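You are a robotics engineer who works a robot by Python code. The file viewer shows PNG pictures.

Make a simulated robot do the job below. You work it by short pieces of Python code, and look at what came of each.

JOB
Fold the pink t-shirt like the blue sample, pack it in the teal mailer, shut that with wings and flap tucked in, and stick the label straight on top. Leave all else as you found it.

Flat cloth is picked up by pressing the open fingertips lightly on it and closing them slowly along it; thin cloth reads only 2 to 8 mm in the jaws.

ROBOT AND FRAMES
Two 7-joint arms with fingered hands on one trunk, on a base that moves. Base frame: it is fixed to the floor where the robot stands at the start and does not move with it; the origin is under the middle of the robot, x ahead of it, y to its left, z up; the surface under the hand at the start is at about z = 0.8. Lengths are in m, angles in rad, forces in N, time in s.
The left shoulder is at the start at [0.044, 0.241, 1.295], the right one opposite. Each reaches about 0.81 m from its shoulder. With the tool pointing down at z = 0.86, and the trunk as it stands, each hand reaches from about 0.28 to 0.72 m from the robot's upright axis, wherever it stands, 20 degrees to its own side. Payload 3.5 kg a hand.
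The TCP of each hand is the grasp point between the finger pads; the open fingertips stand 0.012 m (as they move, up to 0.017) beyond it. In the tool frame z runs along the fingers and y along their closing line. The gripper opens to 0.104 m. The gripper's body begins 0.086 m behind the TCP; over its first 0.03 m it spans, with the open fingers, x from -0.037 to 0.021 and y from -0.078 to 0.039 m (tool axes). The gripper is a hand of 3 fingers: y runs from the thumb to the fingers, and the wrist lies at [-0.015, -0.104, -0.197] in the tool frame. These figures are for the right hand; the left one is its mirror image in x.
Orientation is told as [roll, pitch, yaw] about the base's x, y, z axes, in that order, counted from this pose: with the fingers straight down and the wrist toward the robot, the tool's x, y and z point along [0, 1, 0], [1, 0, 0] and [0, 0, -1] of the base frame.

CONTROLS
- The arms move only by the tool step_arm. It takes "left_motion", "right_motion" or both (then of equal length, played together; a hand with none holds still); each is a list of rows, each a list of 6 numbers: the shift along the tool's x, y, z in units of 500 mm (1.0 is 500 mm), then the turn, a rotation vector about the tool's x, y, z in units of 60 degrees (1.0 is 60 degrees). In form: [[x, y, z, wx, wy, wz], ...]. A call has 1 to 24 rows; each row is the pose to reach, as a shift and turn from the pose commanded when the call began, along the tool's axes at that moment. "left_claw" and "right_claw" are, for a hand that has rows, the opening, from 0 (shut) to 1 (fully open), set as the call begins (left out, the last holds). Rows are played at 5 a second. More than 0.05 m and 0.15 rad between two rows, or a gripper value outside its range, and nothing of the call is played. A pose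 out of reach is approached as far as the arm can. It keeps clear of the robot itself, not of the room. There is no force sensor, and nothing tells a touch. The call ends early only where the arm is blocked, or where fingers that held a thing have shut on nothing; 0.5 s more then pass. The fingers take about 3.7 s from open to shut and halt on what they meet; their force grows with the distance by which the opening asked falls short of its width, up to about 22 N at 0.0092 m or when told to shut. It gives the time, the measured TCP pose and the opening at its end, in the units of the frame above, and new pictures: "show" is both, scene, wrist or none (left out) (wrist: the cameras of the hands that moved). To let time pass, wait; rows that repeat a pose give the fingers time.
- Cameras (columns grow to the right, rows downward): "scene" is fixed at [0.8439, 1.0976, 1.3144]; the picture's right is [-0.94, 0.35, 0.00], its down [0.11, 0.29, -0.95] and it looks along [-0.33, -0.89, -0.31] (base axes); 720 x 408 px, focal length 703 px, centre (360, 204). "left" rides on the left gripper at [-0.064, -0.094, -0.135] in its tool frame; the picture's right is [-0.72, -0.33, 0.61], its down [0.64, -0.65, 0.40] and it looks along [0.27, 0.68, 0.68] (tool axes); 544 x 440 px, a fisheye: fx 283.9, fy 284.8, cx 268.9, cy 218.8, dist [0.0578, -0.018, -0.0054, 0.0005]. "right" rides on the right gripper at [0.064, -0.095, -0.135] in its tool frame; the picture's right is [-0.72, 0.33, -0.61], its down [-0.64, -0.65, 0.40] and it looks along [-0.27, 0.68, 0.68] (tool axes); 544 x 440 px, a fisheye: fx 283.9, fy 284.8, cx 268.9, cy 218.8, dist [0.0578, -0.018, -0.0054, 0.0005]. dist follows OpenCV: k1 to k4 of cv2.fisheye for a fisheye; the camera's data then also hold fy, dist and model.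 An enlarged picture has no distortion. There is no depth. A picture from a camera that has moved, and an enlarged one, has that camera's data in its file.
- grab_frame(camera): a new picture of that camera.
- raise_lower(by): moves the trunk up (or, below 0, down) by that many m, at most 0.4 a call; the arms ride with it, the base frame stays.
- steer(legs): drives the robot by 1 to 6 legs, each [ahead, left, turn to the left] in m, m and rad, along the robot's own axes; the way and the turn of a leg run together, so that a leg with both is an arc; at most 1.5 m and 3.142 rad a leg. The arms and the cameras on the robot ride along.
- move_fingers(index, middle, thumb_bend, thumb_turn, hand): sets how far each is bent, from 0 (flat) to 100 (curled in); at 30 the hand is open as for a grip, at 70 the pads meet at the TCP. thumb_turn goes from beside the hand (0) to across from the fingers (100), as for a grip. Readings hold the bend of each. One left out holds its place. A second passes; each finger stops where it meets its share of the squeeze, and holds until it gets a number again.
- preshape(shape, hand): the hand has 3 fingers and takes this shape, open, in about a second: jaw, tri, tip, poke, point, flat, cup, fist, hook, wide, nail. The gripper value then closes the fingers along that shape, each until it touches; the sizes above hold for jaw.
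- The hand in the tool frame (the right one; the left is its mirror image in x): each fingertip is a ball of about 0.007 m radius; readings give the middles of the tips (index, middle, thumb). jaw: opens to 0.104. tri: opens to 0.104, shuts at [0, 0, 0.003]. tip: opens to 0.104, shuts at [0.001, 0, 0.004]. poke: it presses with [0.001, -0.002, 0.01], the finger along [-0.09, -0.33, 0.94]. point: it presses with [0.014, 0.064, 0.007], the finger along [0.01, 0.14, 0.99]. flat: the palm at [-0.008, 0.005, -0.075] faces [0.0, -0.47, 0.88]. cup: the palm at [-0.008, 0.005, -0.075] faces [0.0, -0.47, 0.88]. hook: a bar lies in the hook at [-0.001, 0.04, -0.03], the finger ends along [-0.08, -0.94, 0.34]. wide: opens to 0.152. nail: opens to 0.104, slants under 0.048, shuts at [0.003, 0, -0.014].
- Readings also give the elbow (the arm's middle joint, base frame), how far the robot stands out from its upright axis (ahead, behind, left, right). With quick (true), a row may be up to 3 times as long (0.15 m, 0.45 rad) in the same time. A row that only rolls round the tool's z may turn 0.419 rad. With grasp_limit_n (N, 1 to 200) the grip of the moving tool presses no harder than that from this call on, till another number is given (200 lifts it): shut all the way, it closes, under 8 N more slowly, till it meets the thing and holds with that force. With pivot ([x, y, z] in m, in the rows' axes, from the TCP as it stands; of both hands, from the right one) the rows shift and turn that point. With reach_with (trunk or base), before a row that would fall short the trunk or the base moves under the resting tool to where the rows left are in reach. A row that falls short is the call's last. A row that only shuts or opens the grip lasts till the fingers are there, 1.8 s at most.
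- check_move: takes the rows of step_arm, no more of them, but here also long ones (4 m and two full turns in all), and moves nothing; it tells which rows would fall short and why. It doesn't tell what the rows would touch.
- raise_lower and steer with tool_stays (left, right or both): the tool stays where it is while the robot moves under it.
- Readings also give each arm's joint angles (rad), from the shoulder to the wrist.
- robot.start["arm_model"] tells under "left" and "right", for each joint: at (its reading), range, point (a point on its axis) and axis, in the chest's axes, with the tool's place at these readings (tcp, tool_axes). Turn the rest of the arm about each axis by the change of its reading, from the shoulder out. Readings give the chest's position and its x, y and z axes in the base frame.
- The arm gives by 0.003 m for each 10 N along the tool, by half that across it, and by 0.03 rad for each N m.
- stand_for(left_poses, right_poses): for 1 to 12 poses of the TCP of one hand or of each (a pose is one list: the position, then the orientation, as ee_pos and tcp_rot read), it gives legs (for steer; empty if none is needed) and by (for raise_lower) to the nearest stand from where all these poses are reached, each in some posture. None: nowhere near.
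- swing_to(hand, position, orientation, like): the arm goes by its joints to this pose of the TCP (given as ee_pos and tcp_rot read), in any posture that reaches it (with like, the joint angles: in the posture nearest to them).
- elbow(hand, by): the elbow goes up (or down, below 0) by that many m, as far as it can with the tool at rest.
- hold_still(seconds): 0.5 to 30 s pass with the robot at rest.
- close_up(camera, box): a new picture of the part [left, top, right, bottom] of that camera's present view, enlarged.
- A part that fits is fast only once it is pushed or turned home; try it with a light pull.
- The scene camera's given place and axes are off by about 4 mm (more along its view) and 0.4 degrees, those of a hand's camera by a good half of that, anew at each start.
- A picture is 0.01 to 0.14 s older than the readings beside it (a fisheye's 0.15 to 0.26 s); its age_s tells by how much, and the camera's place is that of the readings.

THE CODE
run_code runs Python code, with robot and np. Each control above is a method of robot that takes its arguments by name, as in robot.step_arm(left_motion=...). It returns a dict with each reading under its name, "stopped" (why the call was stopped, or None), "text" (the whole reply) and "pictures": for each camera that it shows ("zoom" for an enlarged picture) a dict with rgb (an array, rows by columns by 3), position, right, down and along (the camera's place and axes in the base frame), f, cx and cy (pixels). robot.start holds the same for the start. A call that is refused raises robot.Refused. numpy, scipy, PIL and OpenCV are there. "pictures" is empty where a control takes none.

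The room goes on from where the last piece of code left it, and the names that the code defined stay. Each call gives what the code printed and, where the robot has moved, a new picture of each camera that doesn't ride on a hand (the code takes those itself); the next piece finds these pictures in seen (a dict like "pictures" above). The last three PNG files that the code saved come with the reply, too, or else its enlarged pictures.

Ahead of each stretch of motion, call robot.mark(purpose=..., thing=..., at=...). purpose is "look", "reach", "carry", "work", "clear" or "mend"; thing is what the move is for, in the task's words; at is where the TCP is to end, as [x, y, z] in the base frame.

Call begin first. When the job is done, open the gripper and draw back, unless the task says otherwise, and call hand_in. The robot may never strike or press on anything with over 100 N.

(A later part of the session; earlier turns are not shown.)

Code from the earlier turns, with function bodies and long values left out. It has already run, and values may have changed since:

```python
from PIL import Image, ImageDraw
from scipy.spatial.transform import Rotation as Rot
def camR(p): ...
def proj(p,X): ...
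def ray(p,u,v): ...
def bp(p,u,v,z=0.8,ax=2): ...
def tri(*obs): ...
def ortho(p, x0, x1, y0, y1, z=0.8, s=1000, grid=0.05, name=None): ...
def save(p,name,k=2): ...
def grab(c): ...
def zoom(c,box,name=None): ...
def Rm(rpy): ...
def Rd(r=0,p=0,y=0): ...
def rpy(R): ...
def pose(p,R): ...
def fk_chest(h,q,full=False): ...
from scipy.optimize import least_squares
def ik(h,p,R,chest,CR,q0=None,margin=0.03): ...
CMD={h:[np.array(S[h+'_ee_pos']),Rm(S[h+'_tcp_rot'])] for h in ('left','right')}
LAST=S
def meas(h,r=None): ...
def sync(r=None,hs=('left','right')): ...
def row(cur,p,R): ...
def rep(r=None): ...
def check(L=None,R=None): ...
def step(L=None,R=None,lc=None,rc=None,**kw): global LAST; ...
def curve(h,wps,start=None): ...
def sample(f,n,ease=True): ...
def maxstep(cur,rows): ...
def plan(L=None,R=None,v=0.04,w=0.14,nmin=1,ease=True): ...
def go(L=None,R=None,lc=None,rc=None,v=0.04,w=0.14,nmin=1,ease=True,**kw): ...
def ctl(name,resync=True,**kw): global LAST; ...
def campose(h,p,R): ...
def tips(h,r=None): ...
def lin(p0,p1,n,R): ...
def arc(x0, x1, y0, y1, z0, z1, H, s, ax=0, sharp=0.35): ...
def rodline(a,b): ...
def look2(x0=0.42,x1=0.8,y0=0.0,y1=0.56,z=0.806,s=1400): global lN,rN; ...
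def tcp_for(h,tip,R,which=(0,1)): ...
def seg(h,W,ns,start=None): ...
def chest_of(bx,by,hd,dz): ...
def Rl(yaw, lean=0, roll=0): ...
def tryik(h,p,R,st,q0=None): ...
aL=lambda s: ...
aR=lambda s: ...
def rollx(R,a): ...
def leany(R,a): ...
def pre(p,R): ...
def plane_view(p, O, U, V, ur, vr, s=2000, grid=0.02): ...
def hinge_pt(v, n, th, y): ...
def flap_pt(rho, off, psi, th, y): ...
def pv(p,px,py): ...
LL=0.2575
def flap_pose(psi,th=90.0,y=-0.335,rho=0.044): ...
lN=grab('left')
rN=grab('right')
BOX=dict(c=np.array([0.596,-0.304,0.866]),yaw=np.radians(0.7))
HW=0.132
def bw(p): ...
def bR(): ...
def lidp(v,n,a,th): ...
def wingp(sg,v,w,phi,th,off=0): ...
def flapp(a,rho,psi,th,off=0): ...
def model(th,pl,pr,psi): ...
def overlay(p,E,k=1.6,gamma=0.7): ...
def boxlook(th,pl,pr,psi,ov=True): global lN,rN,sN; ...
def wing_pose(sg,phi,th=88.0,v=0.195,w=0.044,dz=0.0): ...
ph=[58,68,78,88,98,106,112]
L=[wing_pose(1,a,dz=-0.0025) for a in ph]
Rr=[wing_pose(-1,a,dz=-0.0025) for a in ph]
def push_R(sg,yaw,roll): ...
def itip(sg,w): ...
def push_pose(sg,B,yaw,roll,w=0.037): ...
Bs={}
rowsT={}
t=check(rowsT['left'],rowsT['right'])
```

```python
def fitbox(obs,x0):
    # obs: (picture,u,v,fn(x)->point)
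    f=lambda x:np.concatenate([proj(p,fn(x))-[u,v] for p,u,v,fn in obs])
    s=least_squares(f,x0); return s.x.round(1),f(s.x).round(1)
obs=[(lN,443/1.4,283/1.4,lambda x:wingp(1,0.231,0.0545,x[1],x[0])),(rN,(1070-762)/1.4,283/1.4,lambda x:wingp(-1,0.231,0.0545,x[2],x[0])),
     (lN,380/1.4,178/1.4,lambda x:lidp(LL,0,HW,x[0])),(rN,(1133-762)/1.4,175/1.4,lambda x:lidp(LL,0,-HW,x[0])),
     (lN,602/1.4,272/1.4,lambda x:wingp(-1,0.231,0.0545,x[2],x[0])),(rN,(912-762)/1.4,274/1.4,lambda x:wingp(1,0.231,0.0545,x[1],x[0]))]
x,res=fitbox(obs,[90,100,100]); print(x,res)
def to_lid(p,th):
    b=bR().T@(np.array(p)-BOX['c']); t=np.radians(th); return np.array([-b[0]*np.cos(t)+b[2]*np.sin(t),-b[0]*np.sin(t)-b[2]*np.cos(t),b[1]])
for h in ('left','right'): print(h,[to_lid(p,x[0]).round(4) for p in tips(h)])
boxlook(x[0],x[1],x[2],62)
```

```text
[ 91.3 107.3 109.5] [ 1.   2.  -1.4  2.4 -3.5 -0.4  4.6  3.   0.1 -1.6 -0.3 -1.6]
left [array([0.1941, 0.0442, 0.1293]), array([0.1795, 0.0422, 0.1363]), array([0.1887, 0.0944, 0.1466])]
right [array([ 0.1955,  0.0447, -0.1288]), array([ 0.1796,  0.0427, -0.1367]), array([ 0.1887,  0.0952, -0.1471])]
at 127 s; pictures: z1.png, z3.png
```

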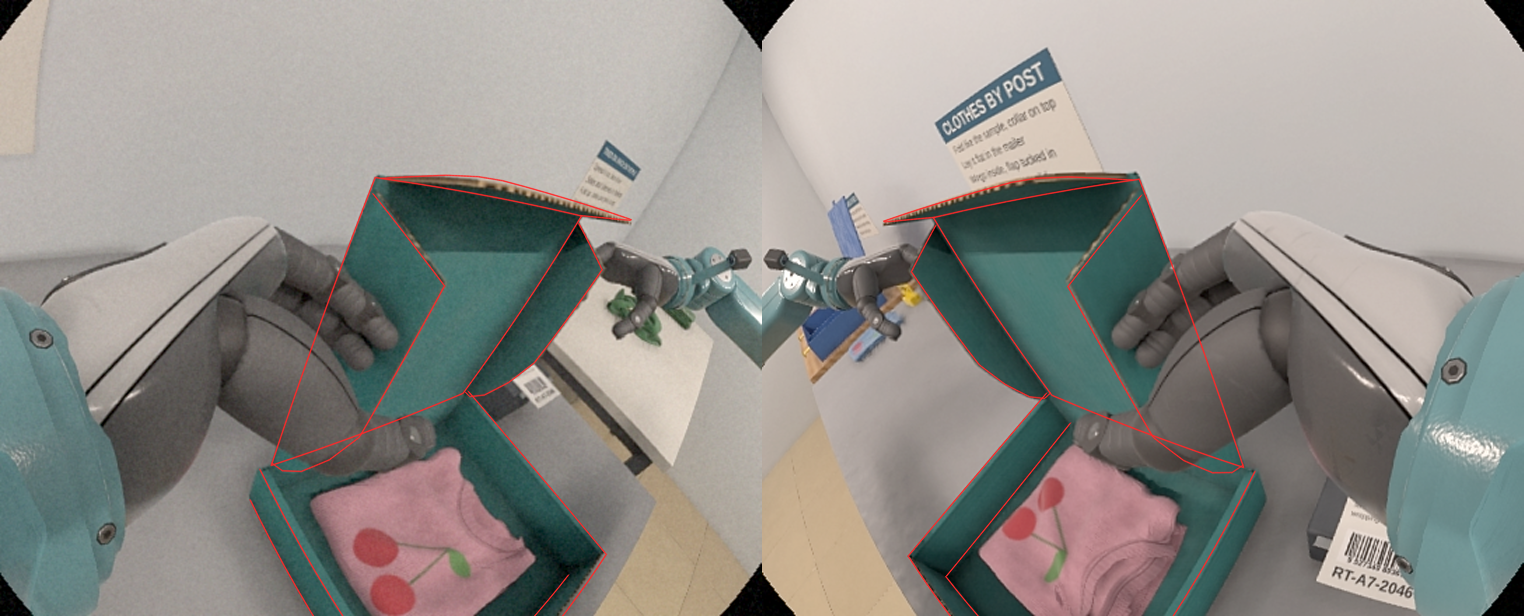

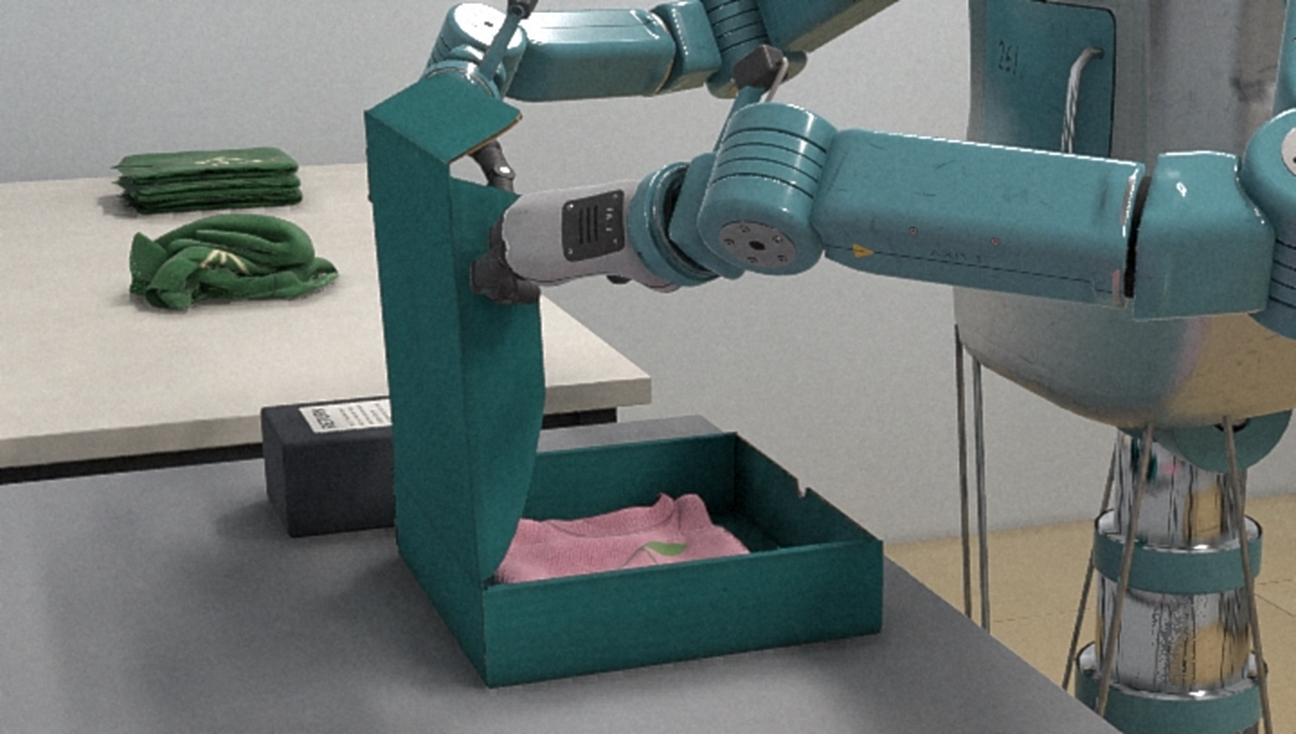

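```python
WOP=0.0415
def itip2(sg): return np.array([-sg*0.006,0.0263,0.004])
def hold_pose(sg,th,a,v=0.1925,n=0.043,yaw=-15,roll=63):
    R=push_R(sg,yaw,roll); return lidp(v,n,sg*a,th)-R@itip2(sg),R
ths=[89.5,86,81,75,69,63,58,55]; As=[0.133,0.138,0.139,0.139,0.139,0.138,0.137,0.1365]
L=[hold_pose(1,t_,a) for t_,a in zip(ths,As)]; Rr=[hold_pose(-1,t_,a) for t_,a in zip(ths,As)]
t=check(L+[hold_pose(1,x_,0.1365) for x_ in (45,35,25,21)],Rr+[hold_pose(-1,x_,0.1365) for x_ in (45,35,25,21)])
if 'fall short' not in t:
    robot.mark(purpose='work',thing='teal mailer, lower the lid with the wings inside',at=[float(v) for v in hold_pose(1,22,0.1365)[0]])
    step(L,Rr); rep()
for h in ('left','right'): print(h,[to_lid(p,55).round(4) for p in tips(h)])
boxlook(55,97,97,62)
```

```text
every row is in reach
left fingertips at the last pose, as now bent (base frame): [[0.4, -0.17, 0.895], [0.401, -0.162, 0.88], [0.348, -0.153, 0.89]]
right fingertips at the last pose, as now bent (base frame): [[0.402, -0.443, 0.895], [0.405, -0.45, 0.88], [0.352, -0.461, 0.89]]
t 128.7 stopped: None
  left [ 0.425  -0.1568  0.9958] [-63.    0.2 -14.3] w 0.0385 err [ 0.0002 -0.0001  0.0003] elb [0.156, 0.218, 1.129]
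  right [ 0.4283 -0.456   0.9964] [63.1 -0.1 15.8] w 0.0385 err [-0.0001 -0.0006  0.0009] elb [0.14, -0.789, 1.145]
left [array([0.1922, 0.0428, 0.1367]), array([0.1794, 0.0499, 0.1436]), array([0.2177, 0.0864, 0.1541])]
right [array([ 0.1937,  0.0425, -0.1364]), array([ 0.1796,  0.0502, -0.1443]), array([ 0.2181,  0.0872, -0.1549])]
at 129 s; pictures: scene, z1.png, z3.png
```

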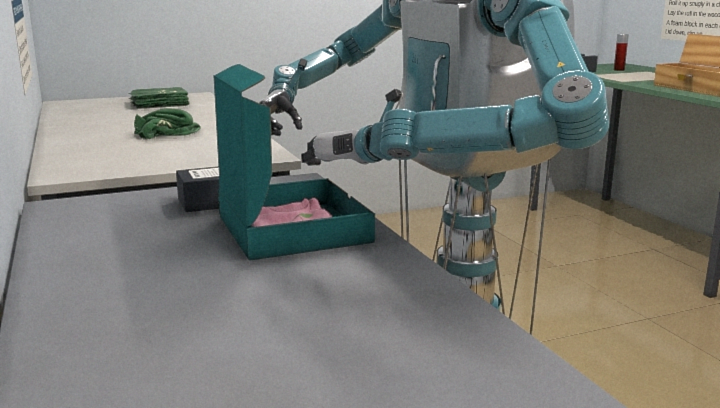

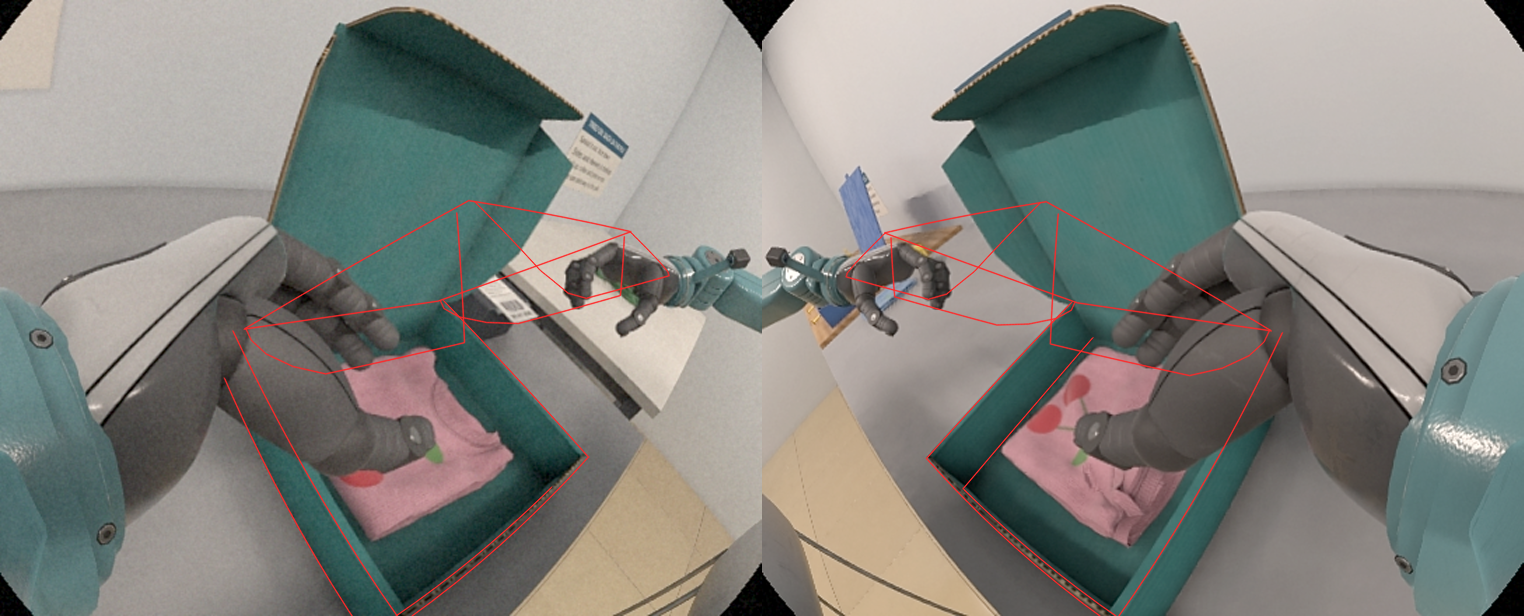

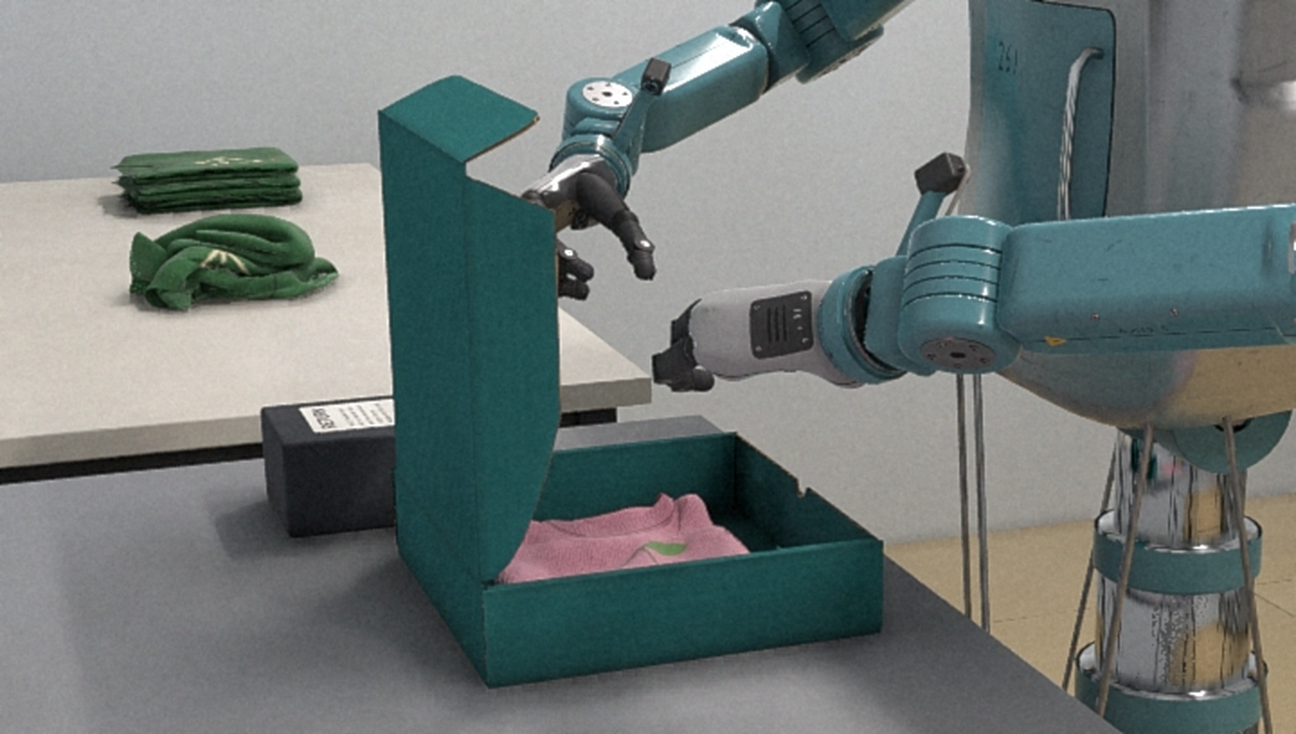

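```python
obs=[(lN,317/1.4,66/1.4,lambda x:wingp(1,0.231,0.0545,x[1],x[0])),(rN,(1196-762)/1.4,64/1.4,lambda x:wingp(-1,0.231,0.0545,x[2],x[0])),
     (lN,338/1.4,25/1.4,lambda x:lidp(LL,0,HW,x[0])),(rN,(1178-762)/1.4,24/1.4,lambda x:lidp(LL,0,-HW,x[0])),
     (lN,573/1.4,167/1.4,lambda x:wingp(-1,0.231,0.0545,x[2],x[0])),(rN,(942-762)/1.4,166/1.4,lambda x:wingp(1,0.231,0.0545,x[1],x[0]))]
x,res=fitbox(obs,[88,60,60]); print(x,res)
boxlook(x[0],x[1],x[2],62)
def corner_pose(sg,th,T,F,roll,wfix=None):
    """T,F: thumb and index ball centres as (v,n,a); returns TCP pose and opening"""
    Tw=lidp(T[0],T[1],sg*T[2],th); Fw=lidp(F[0],F[1],sg*F[2],th)
    ev=lidp(1,0,0,th)-lidp(0,0,0,th)
    y=(Fw-Tw); d=np.linalg.norm(y); y/=d
    for it in range(4):
        z0=-ev-(-ev@y)*y; z0/=np.linalg.norm(z0)
        z=Rot.from_rotvec(y*np.radians(-sg*roll)).apply(z0); xx=np.cross(y,z)
        off=-sg*0.006*xx+0.001*z
        y=(Fw-off-Tw); d=np.linalg.norm(y); y/=d
    z0=-ev-(-ev@y)*y; z0/=np.linalg.norm(z0); z=Rot.from_rotvec(y*np.radians(-sg*roll)).apply(z0); xx=np.cross(y,z)
    R=np.array([xx,y,z]).T; w=d-0.0145
    return Tw-R@np.array([0,-(w/2+0.0075),0.003]),R,w
for th in (88,55,21):
    p,R,w=corner_pose(1,th,(0.195,0.036,0.139),(0.205,-0.010,0.108),52)
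    print(th,p.round(3),np.degrees(rpy(R)).round(0),round(w,4),'wrist',(p+R@[0.015,-0.104,-0.197]).round(3),'cam',(p+R@[-0.064,-0.094,-0.135]).round(3),'z',R[:,2].round(2))
```

```text
[89.6 59.8 60.5] [-0.7  2.2  1.5  4.8 -2.  -1.6  1.5  0.2  0.  -1.3  0.4  0.4]
88 [ 0.577 -0.177  1.065] [-51.  -8. -29.] 0.0415 wrist [0.552 0.023 1.162] cam [ 0.51  -0.067  1.186] z [-0.3  -0.72 -0.62]
55 [ 0.471 -0.178  1.024] [-32. -36. -36.] 0.0415 wrist [0.397 0.021 1.093] cam [ 0.349 -0.069  1.089] z [ 0.09 -0.72 -0.69]
21 [ 0.404 -0.179  0.928] [  7. -58. -66.] 0.0415 wrist [0.303 0.02  0.945] cam [ 0.266 -0.07   0.915] z [ 0.46 -0.71 -0.53]
at 129 s; pictures: z1.png, z3.png
```

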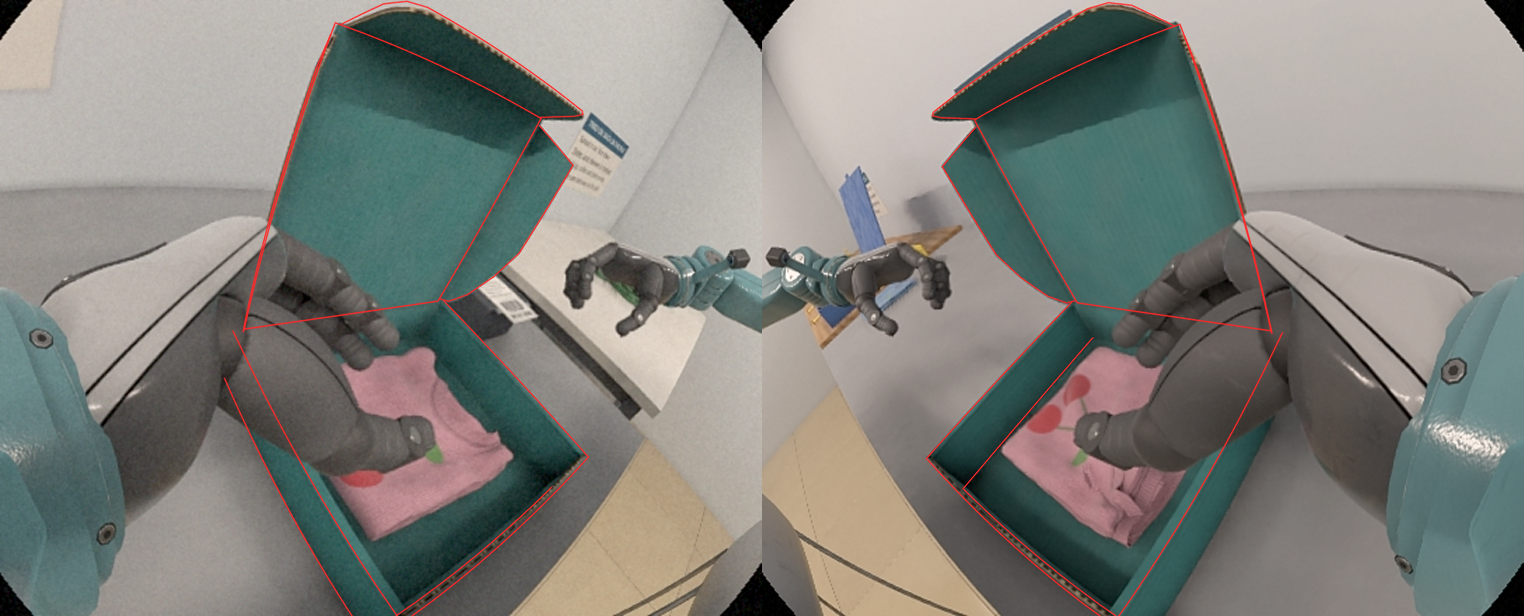

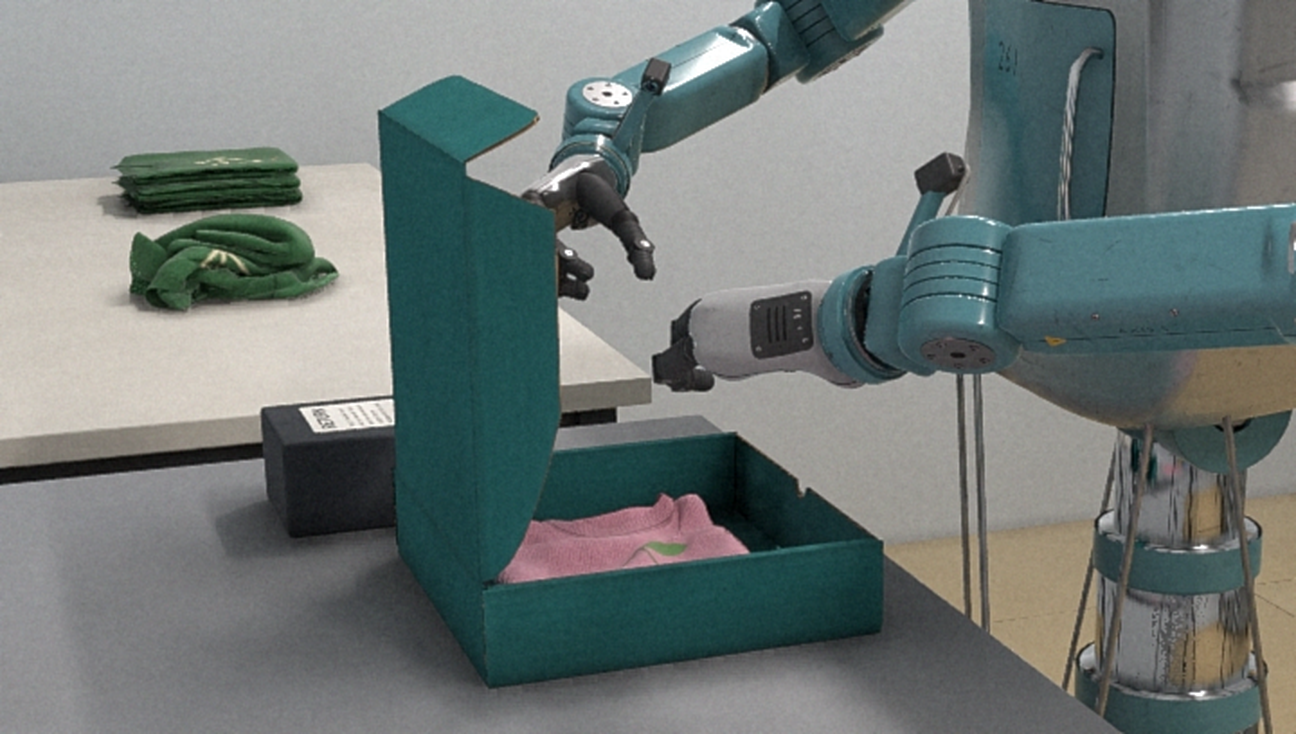

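```python
TT=(0.195,0.042,0.1375); FF=(0.205,-0.010,0.108)
def cg(sg,th,da=0,dn=0,dv=0):
    p,R,w=corner_pose(sg,th,(TT[0]+dv,TT[1]+dn,TT[2]+da),(FF[0]+dv,FF[1]+dn,FF[2]+da),52); return p,R
wcg=corner_pose(1,89,TT,FF,52)[2]; print(wcg)
rowsA={}
for h,sg in (('left',1),('right',-1)):
    p1,R1=cg(sg,89.5,0.08,0.05); W=[(p1+[0,0,-0.01],R1),cg(sg,89.5,0.075,-0.007),cg(sg,89.5,0.032,-0.007),cg(sg,89,0.014,-0.002),cg(sg,88,0,0,-0.001)]
    rowsA[h]=seg(h,W,[5,3,3,3,3])
t=check(rowsA['left']+[cg(1,x_) for x_ in (70,55,40,30,20,17)],rowsA['right']+[cg(-1,x_) for x_ in (70,55,40,30,20,17)])
if 'fall short' not in t:
    robot.mark(purpose='mend',thing='teal mailer, grip lid and wings at the corners',at=[float(v) for v in cg(1,88)[0]])
    step(rowsA['left'],rowsA['right'],wcg/0.104,wcg/0.104); rep()
    for h in ('left','right'): print(h,[to_lid(p,88).round(4) for p in tips(h)])
boxlook(88,97,97,65)
```

```text
0.04580961780678113
every row is in reach
left fingertips at the last pose, as now bent (base frame): [[0.401, -0.196, 0.932], [0.415, -0.187, 0.934], [0.396, -0.17, 0.886]]
right fingertips at the last pose, as now bent (base frame): [[0.404, -0.416, 0.933], [0.418, -0.425, 0.934], [0.4, -0.442, 0.887]]
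t 132.6 stopped: None
  left [ 0.5738 -0.1766  1.0646] [-51.   -7.4 -25.1] w 0.0454 err [0.0001 0.0009 0.0004] elb [0.285, 0.14, 1.128]
  right [ 0.5771 -0.4315  1.0652] [50.9 -7.4 26.1] w 0.0467 err [ 0.0003 -0.0005  0.001 ] elb [0.277, -0.714, 1.138]
left [array([ 0.2045, -0.01  ,  0.1087]), array([ 0.1912, -0.0157,  0.1165]), array([0.1933, 0.0429, 0.139 ])]
right [array([ 0.2049, -0.0105, -0.1081]), array([ 0.192 , -0.0159, -0.1171]), array([ 0.194 ,  0.0434, -0.1396])]
at 133 s; pictures: scene, z1.png, z3.png
```

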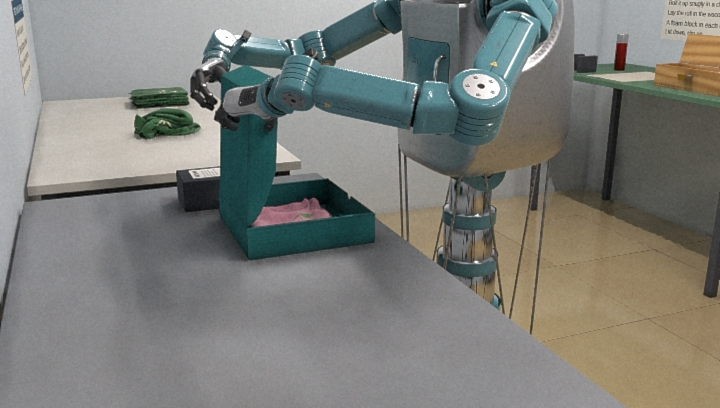

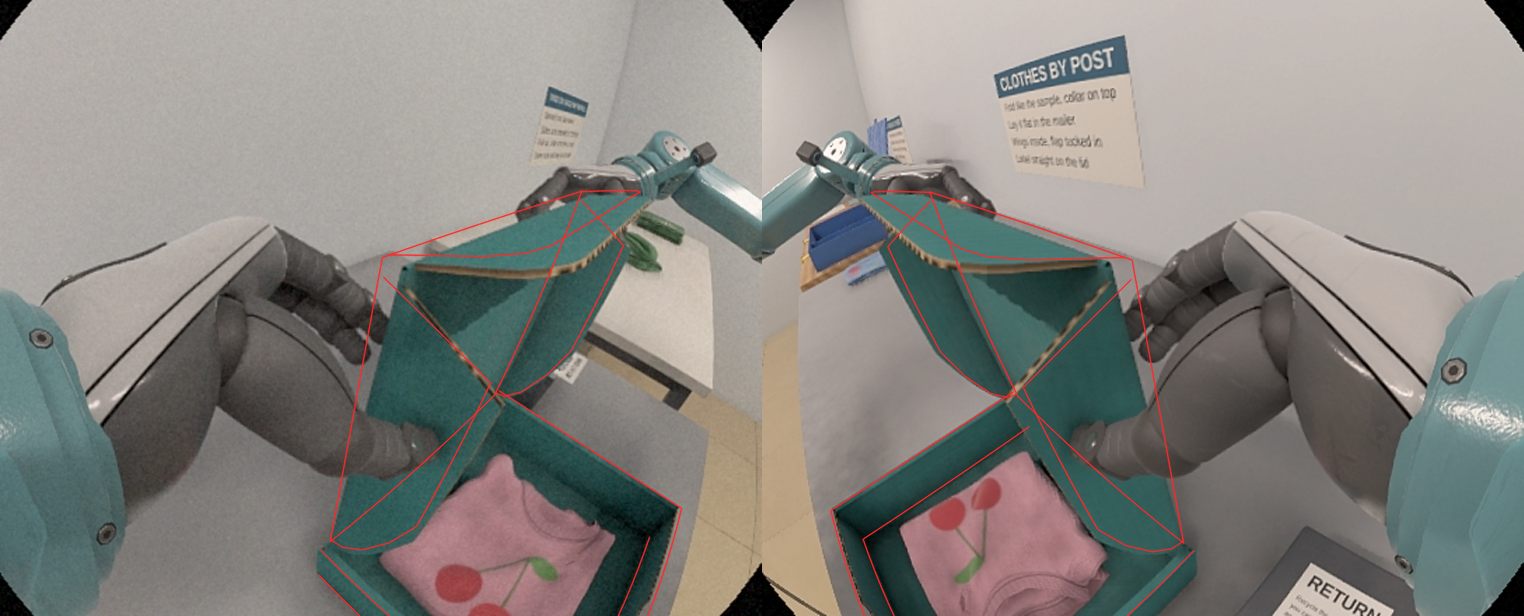

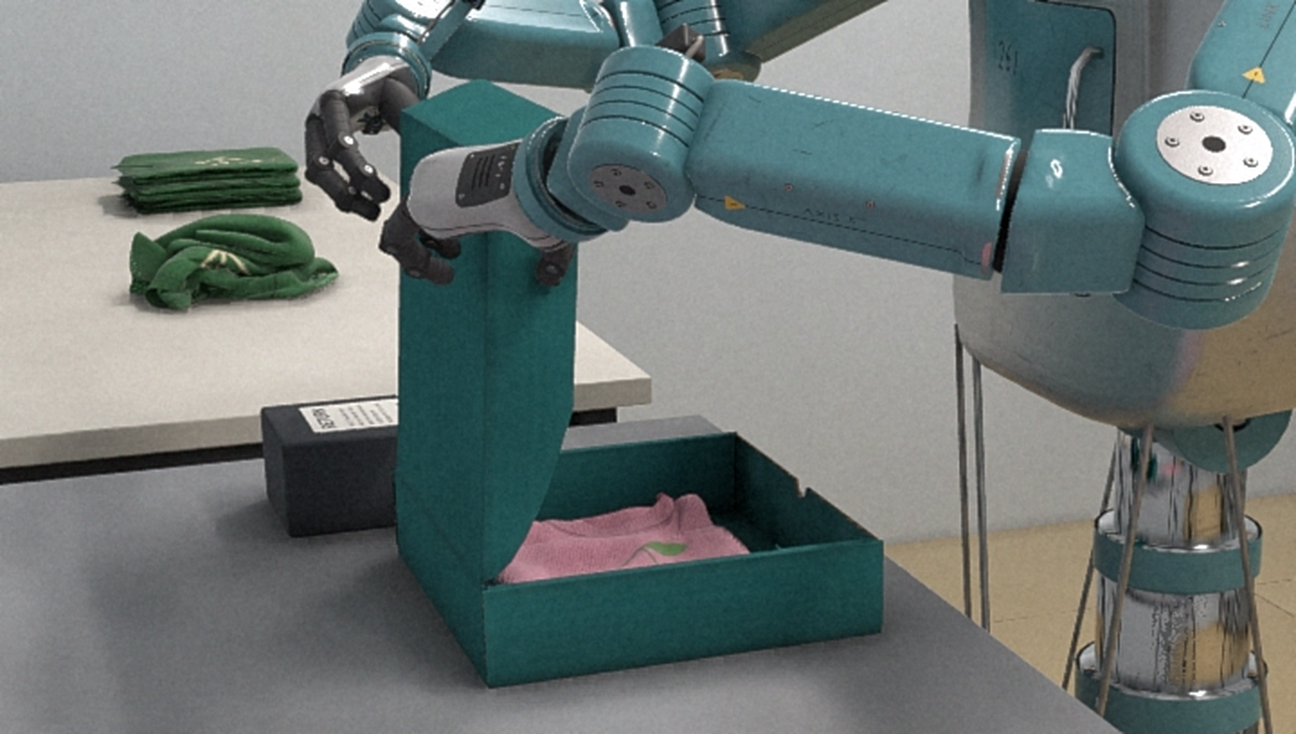

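```python
print(BOX)
print(CMD)
boxlook(86,97,97,65)
```

```text
{'c': array([ 0.596, -0.304,  0.866]), 'yaw': np.float64(0.012217304763960306)}
{'left': [array([ 0.57373138, -0.17746311,  1.06421387]), array([[ 0.35333054,  0.90113463, -0.25122481],
       [ 0.52816932, -0.41380903, -0.74148449],
       [-0.77213645,  0.12929988, -0.62216304]])], 'right': [array([ 0.5768296 , -0.43104319,  1.06421387]), array([[-0.3661294 ,  0.89075538, -0.2692659 ],
       [ 0.51937902,  0.43570219,  0.73512518],
       [ 0.77213645,  0.12929988, -0.62216304]])]}
at 133 s; pictures: z1.png, z3.png
```

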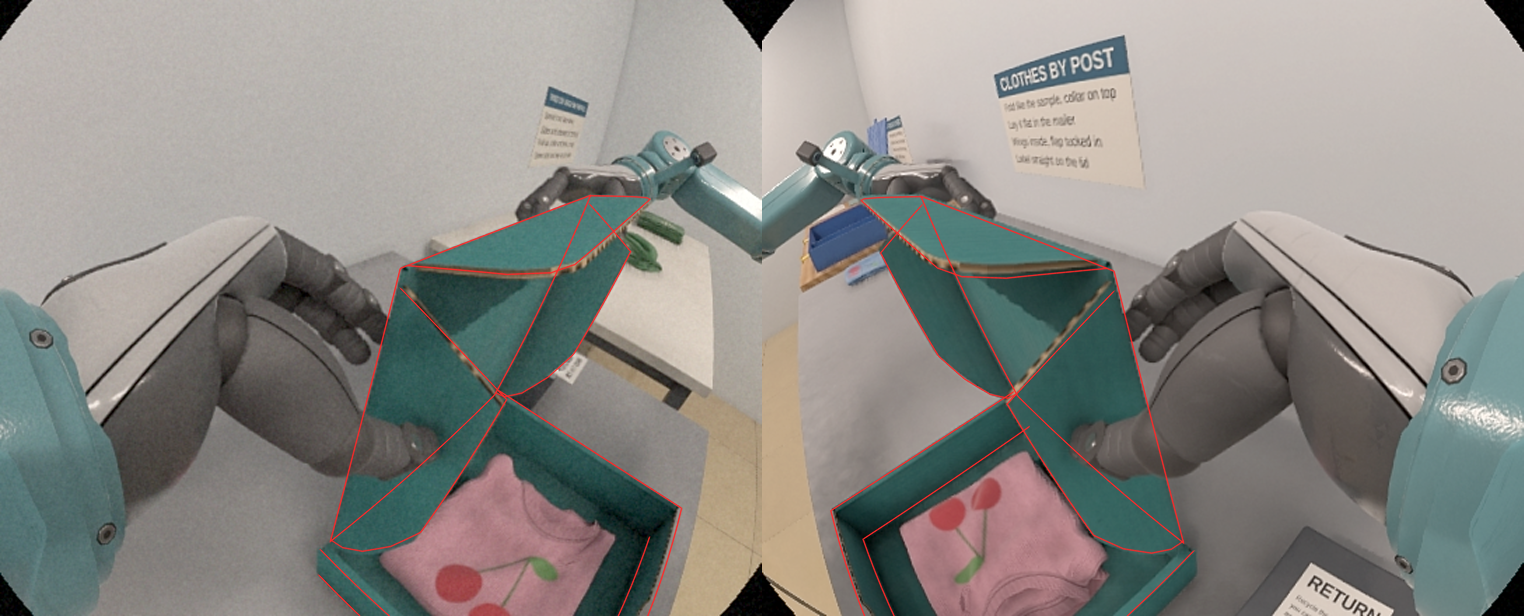

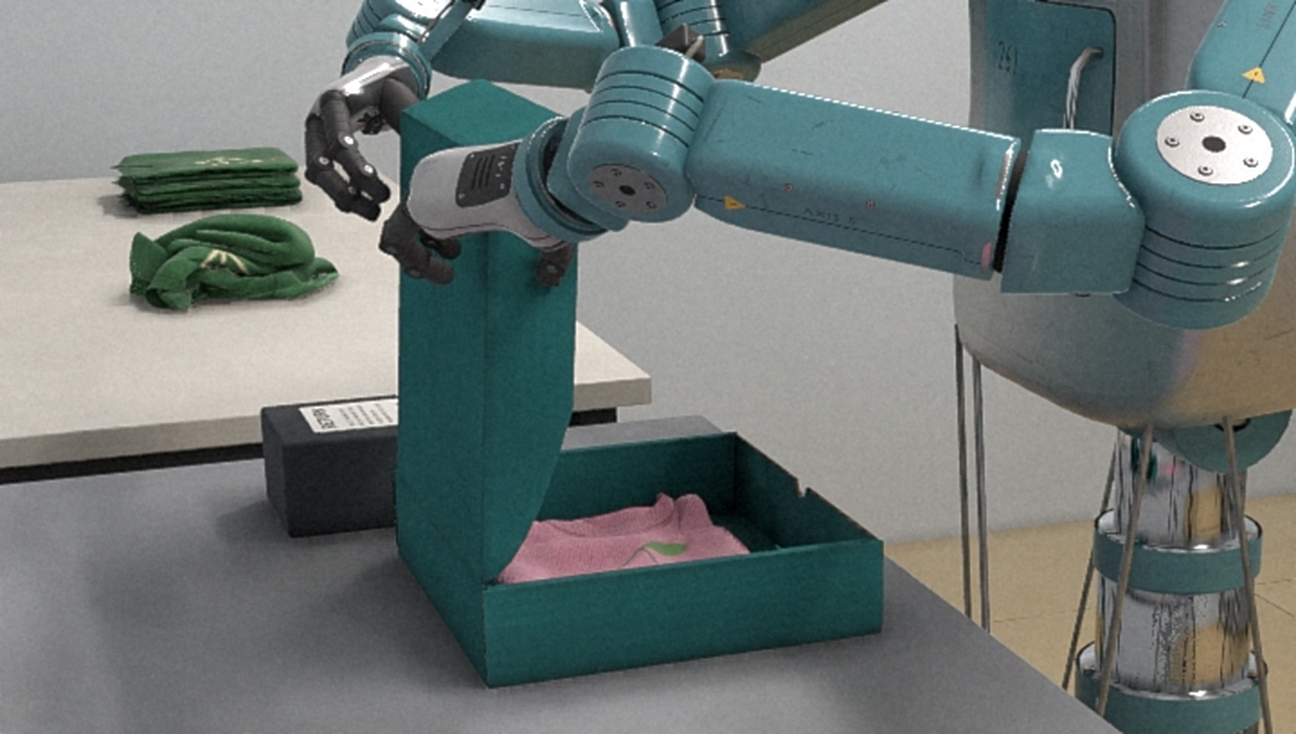

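```python
ths=[85,80,74,68,62,57,54]
Lr=[cg(1,t,0,0,-0.001) for t in ths]; Rr=[cg(-1,t,0,0,-0.001) for t in ths]
robot.mark(purpose='work',thing='teal mailer lid with its wings',at=list(Rr[-1][0]))
r=step(Lr,Rr); rep(r)
boxlook(54,97,97,65)
```

```text
t 134.6 stopped: None
  left [ 0.4663 -0.1785  1.0198] [-33.3 -37.5 -31.7] w 0.0454 err [-0.0001  0.0003  0.0011] elb [0.158, 0.19, 1.088]
  right [ 0.4695 -0.4329  1.0203] [ 32.9 -37.3  33.4] w 0.0458 err [-0.     -0.0005  0.0016] elb [0.137, -0.757, 1.092]
at 135 s; pictures: scene, z1.png, z3.png
```

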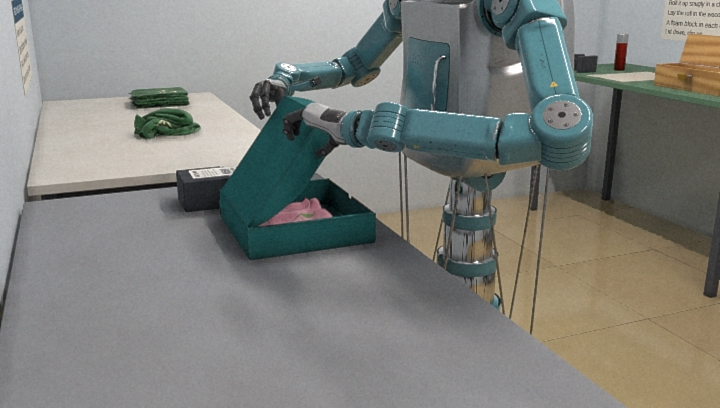

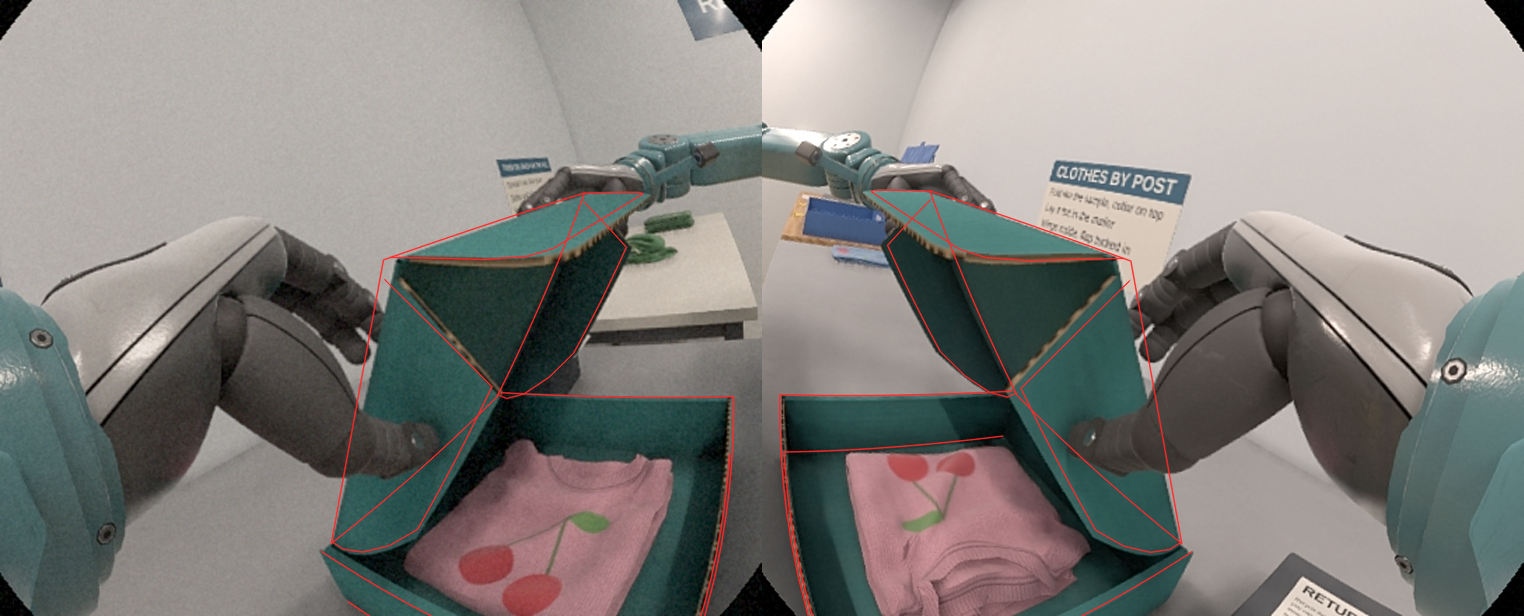

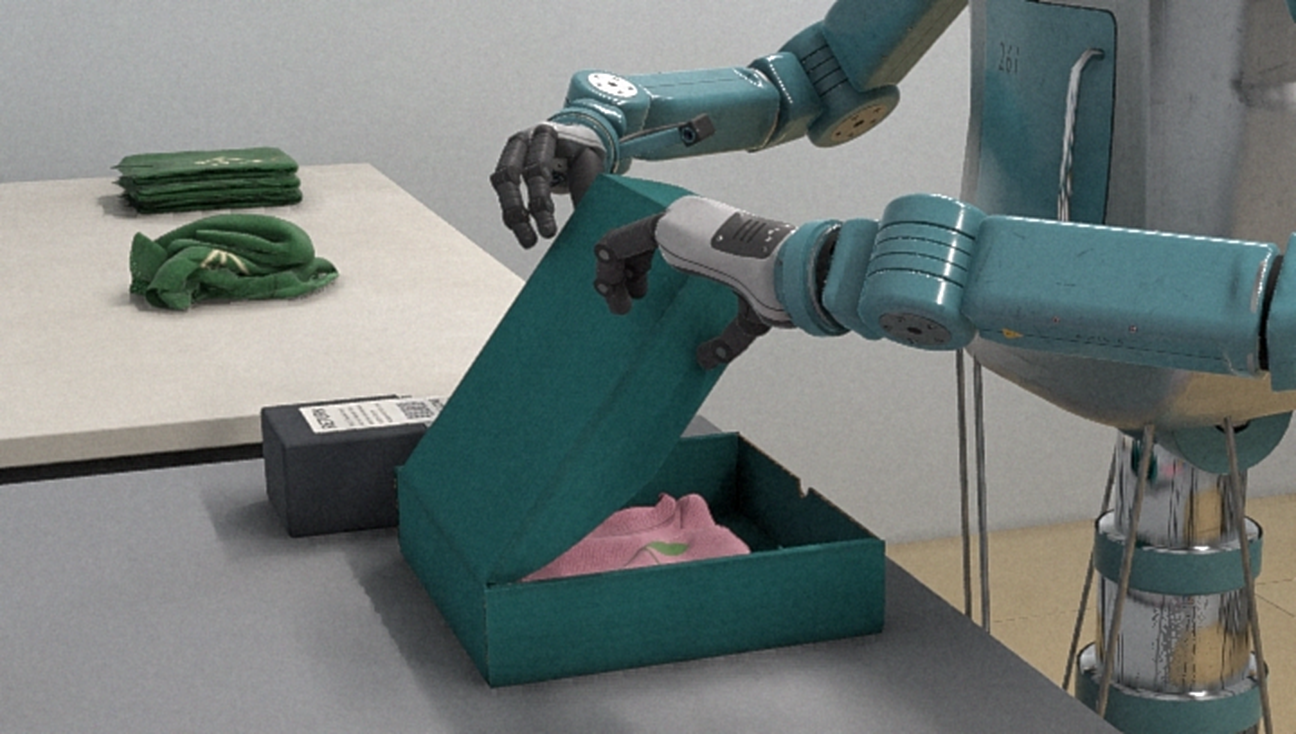

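```python
for t in [54,40,30,24,20,17]:
    for sg,h in ((1,'left'),(-1,'right')):
        p,R=cg(sg,t)
        m=np.array([sg*-1,1,1])  # right: +1
        wr=p+R@(np.array([-0.015,-0.104,-0.197])*m); cam=p+R@(np.array([0.064,-0.095,-0.135])*m)
        thb=p+R@(np.array([0,-0.068,-0.08])*m)
        print(t,h,'tcp',p.round(3),'wrist',wr.round(3),'cam',cam.round(3),'thumb base',thb.round(3))
print(tips('left'),tips('right'))
print([to_lid(q,53).round(4) for q in tips('left')],[to_lid(q,53).round(4) for q in tips('right')])
a=zoom('left',[200,230,420,440]); b=zoom('right',[124,230,344,440])
Image.fromarray(np.hstack([a['rgb'],b['rgb']])).save('z1.png')
```

```text
54 left tcp [ 0.466 -0.179  1.02 ] wrist [0.379 0.018 1.08 ] cam [ 0.336 -0.074  1.079] thumb base [ 0.409 -0.092  1.031]
54 right tcp [ 0.469 -0.432  1.02 ] wrist [ 0.387 -0.631  1.08 ] cam [ 0.342 -0.54   1.079] thumb base [ 0.414 -0.521  1.031]
40 left tcp [ 0.433 -0.179  0.984] wrist [0.333 0.017 1.022] cam [ 0.292 -0.074  1.011] thumb base [ 0.374 -0.092  0.981]
40 right tcp [ 0.436 -0.433  0.984] wrist [ 0.341 -0.631  1.022] cam [ 0.298 -0.541  1.011] thumb base [ 0.379 -0.521  0.981]
30 left tcp [ 0.415 -0.179  0.954] wrist [0.31  0.017 0.975] cam [ 0.272 -0.075  0.956] thumb base [ 0.357 -0.092  0.942]
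30 right tcp [ 0.418 -0.433  0.954] wrist [ 0.318 -0.632  0.975] cam [ 0.278 -0.541  0.956] thumb base [ 0.363 -0.522  0.942]
24 left tcp [ 0.406 -0.18   0.935] wrist [0.3   0.017 0.945] cam [ 0.264 -0.075  0.922] thumb base [ 0.351 -0.092  0.917]
24 right tcp [ 0.409 -0.433  0.935] wrist [ 0.308 -0.632  0.945] cam [ 0.27  -0.541  0.922] thumb base [ 0.356 -0.522  0.917]
20 left tcp [ 0.402 -0.18   0.921] wrist [0.295 0.017 0.924] cam [ 0.261 -0.075  0.899] thumb base [ 0.348 -0.092  0.9  ]
20 right tcp [ 0.405 -0.433  0.921] wrist [ 0.303 -0.632  0.924] cam [ 0.267 -0.541  0.899] thumb base [ 0.353 -0.522  0.9  ]
17 left tcp [ 0.399 -0.18   0.911] wrist [0.293 0.017 0.908] cam [ 0.26  -0.075  0.882] thumb base [ 0.346 -0.092  0.887]
17 right tcp [ 0.402 -0.433  0.911] wrist [ 0.301 -0.632  0.908] cam [ 0.265 -0.541  0.882] thumb base [ 0.352 -0.522  0.887]
[[ 0.4826 -0.1971  1.0381]
 [ 0.495  -0.189   1.0306]
 [ 0.4456 -0.1678  0.9993]] [[ 0.4857 -0.4135  1.0384]
 [ 0.4977 -0.4223  1.0312]
 [ 0.4484 -0.443   0.9992]]
[array([ 0.2049, -0.0141,  0.1083]), array([ 0.1914, -0.0195,  0.1162]), array([0.196 , 0.0386, 0.138 ])] [array([ 0.2049, -0.0146, -0.1081]), array([ 0.192 , -0.0198, -0.1171]), array([ 0.1962,  0.0391, -0.1372])]
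at 135 s; pictures: z1.png
```

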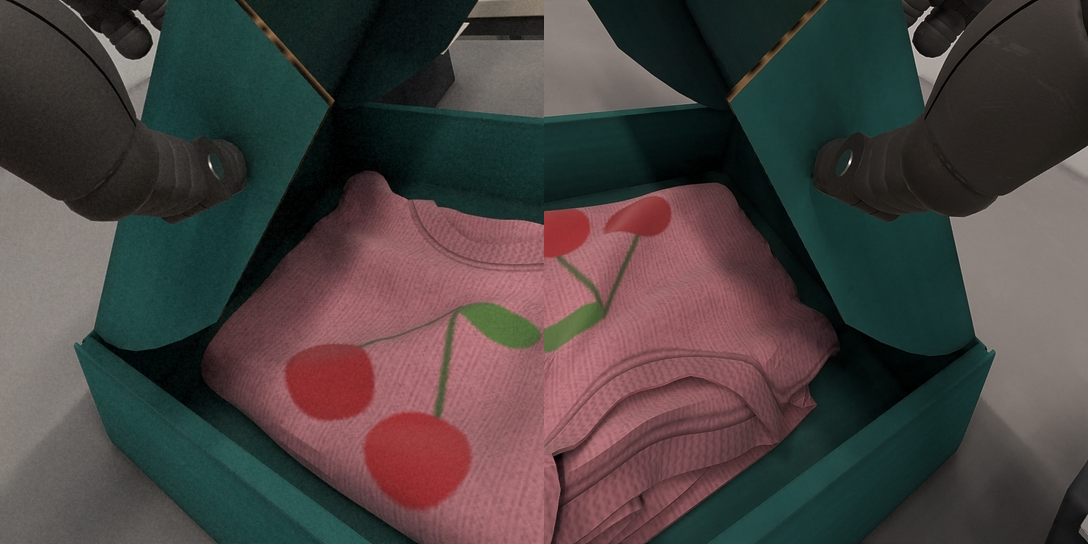

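```python
ths=[51,46,40,34,28,23,20,19]
Lr=[cg(1,t,0,0,-0.001) for t in ths]; Rr=[cg(-1,t,0,0,-0.001) for t in ths]
robot.mark(purpose='work',thing='teal mailer lid with its wings',at=list(Rr[-1][0]))
r=step(Lr,Rr); rep(r)
boxlook(18,97,97,65)
```

```text
t 136.8 stopped: None
  left [ 0.4021 -0.1792  0.9187] [  7.  -61.8 -63.7] w 0.0456 err [0.0001 0.0004 0.001 ] elb [0.028, 0.054, 0.994]
  right [ 0.4048 -0.4342  0.9187] [ -7.5 -62.   65.5] w 0.0461 err [-0.0003 -0.0011  0.001 ] elb [0.036, -0.64, 1.003]
at 137 s; pictures: scene, z1.png, z3.png
```

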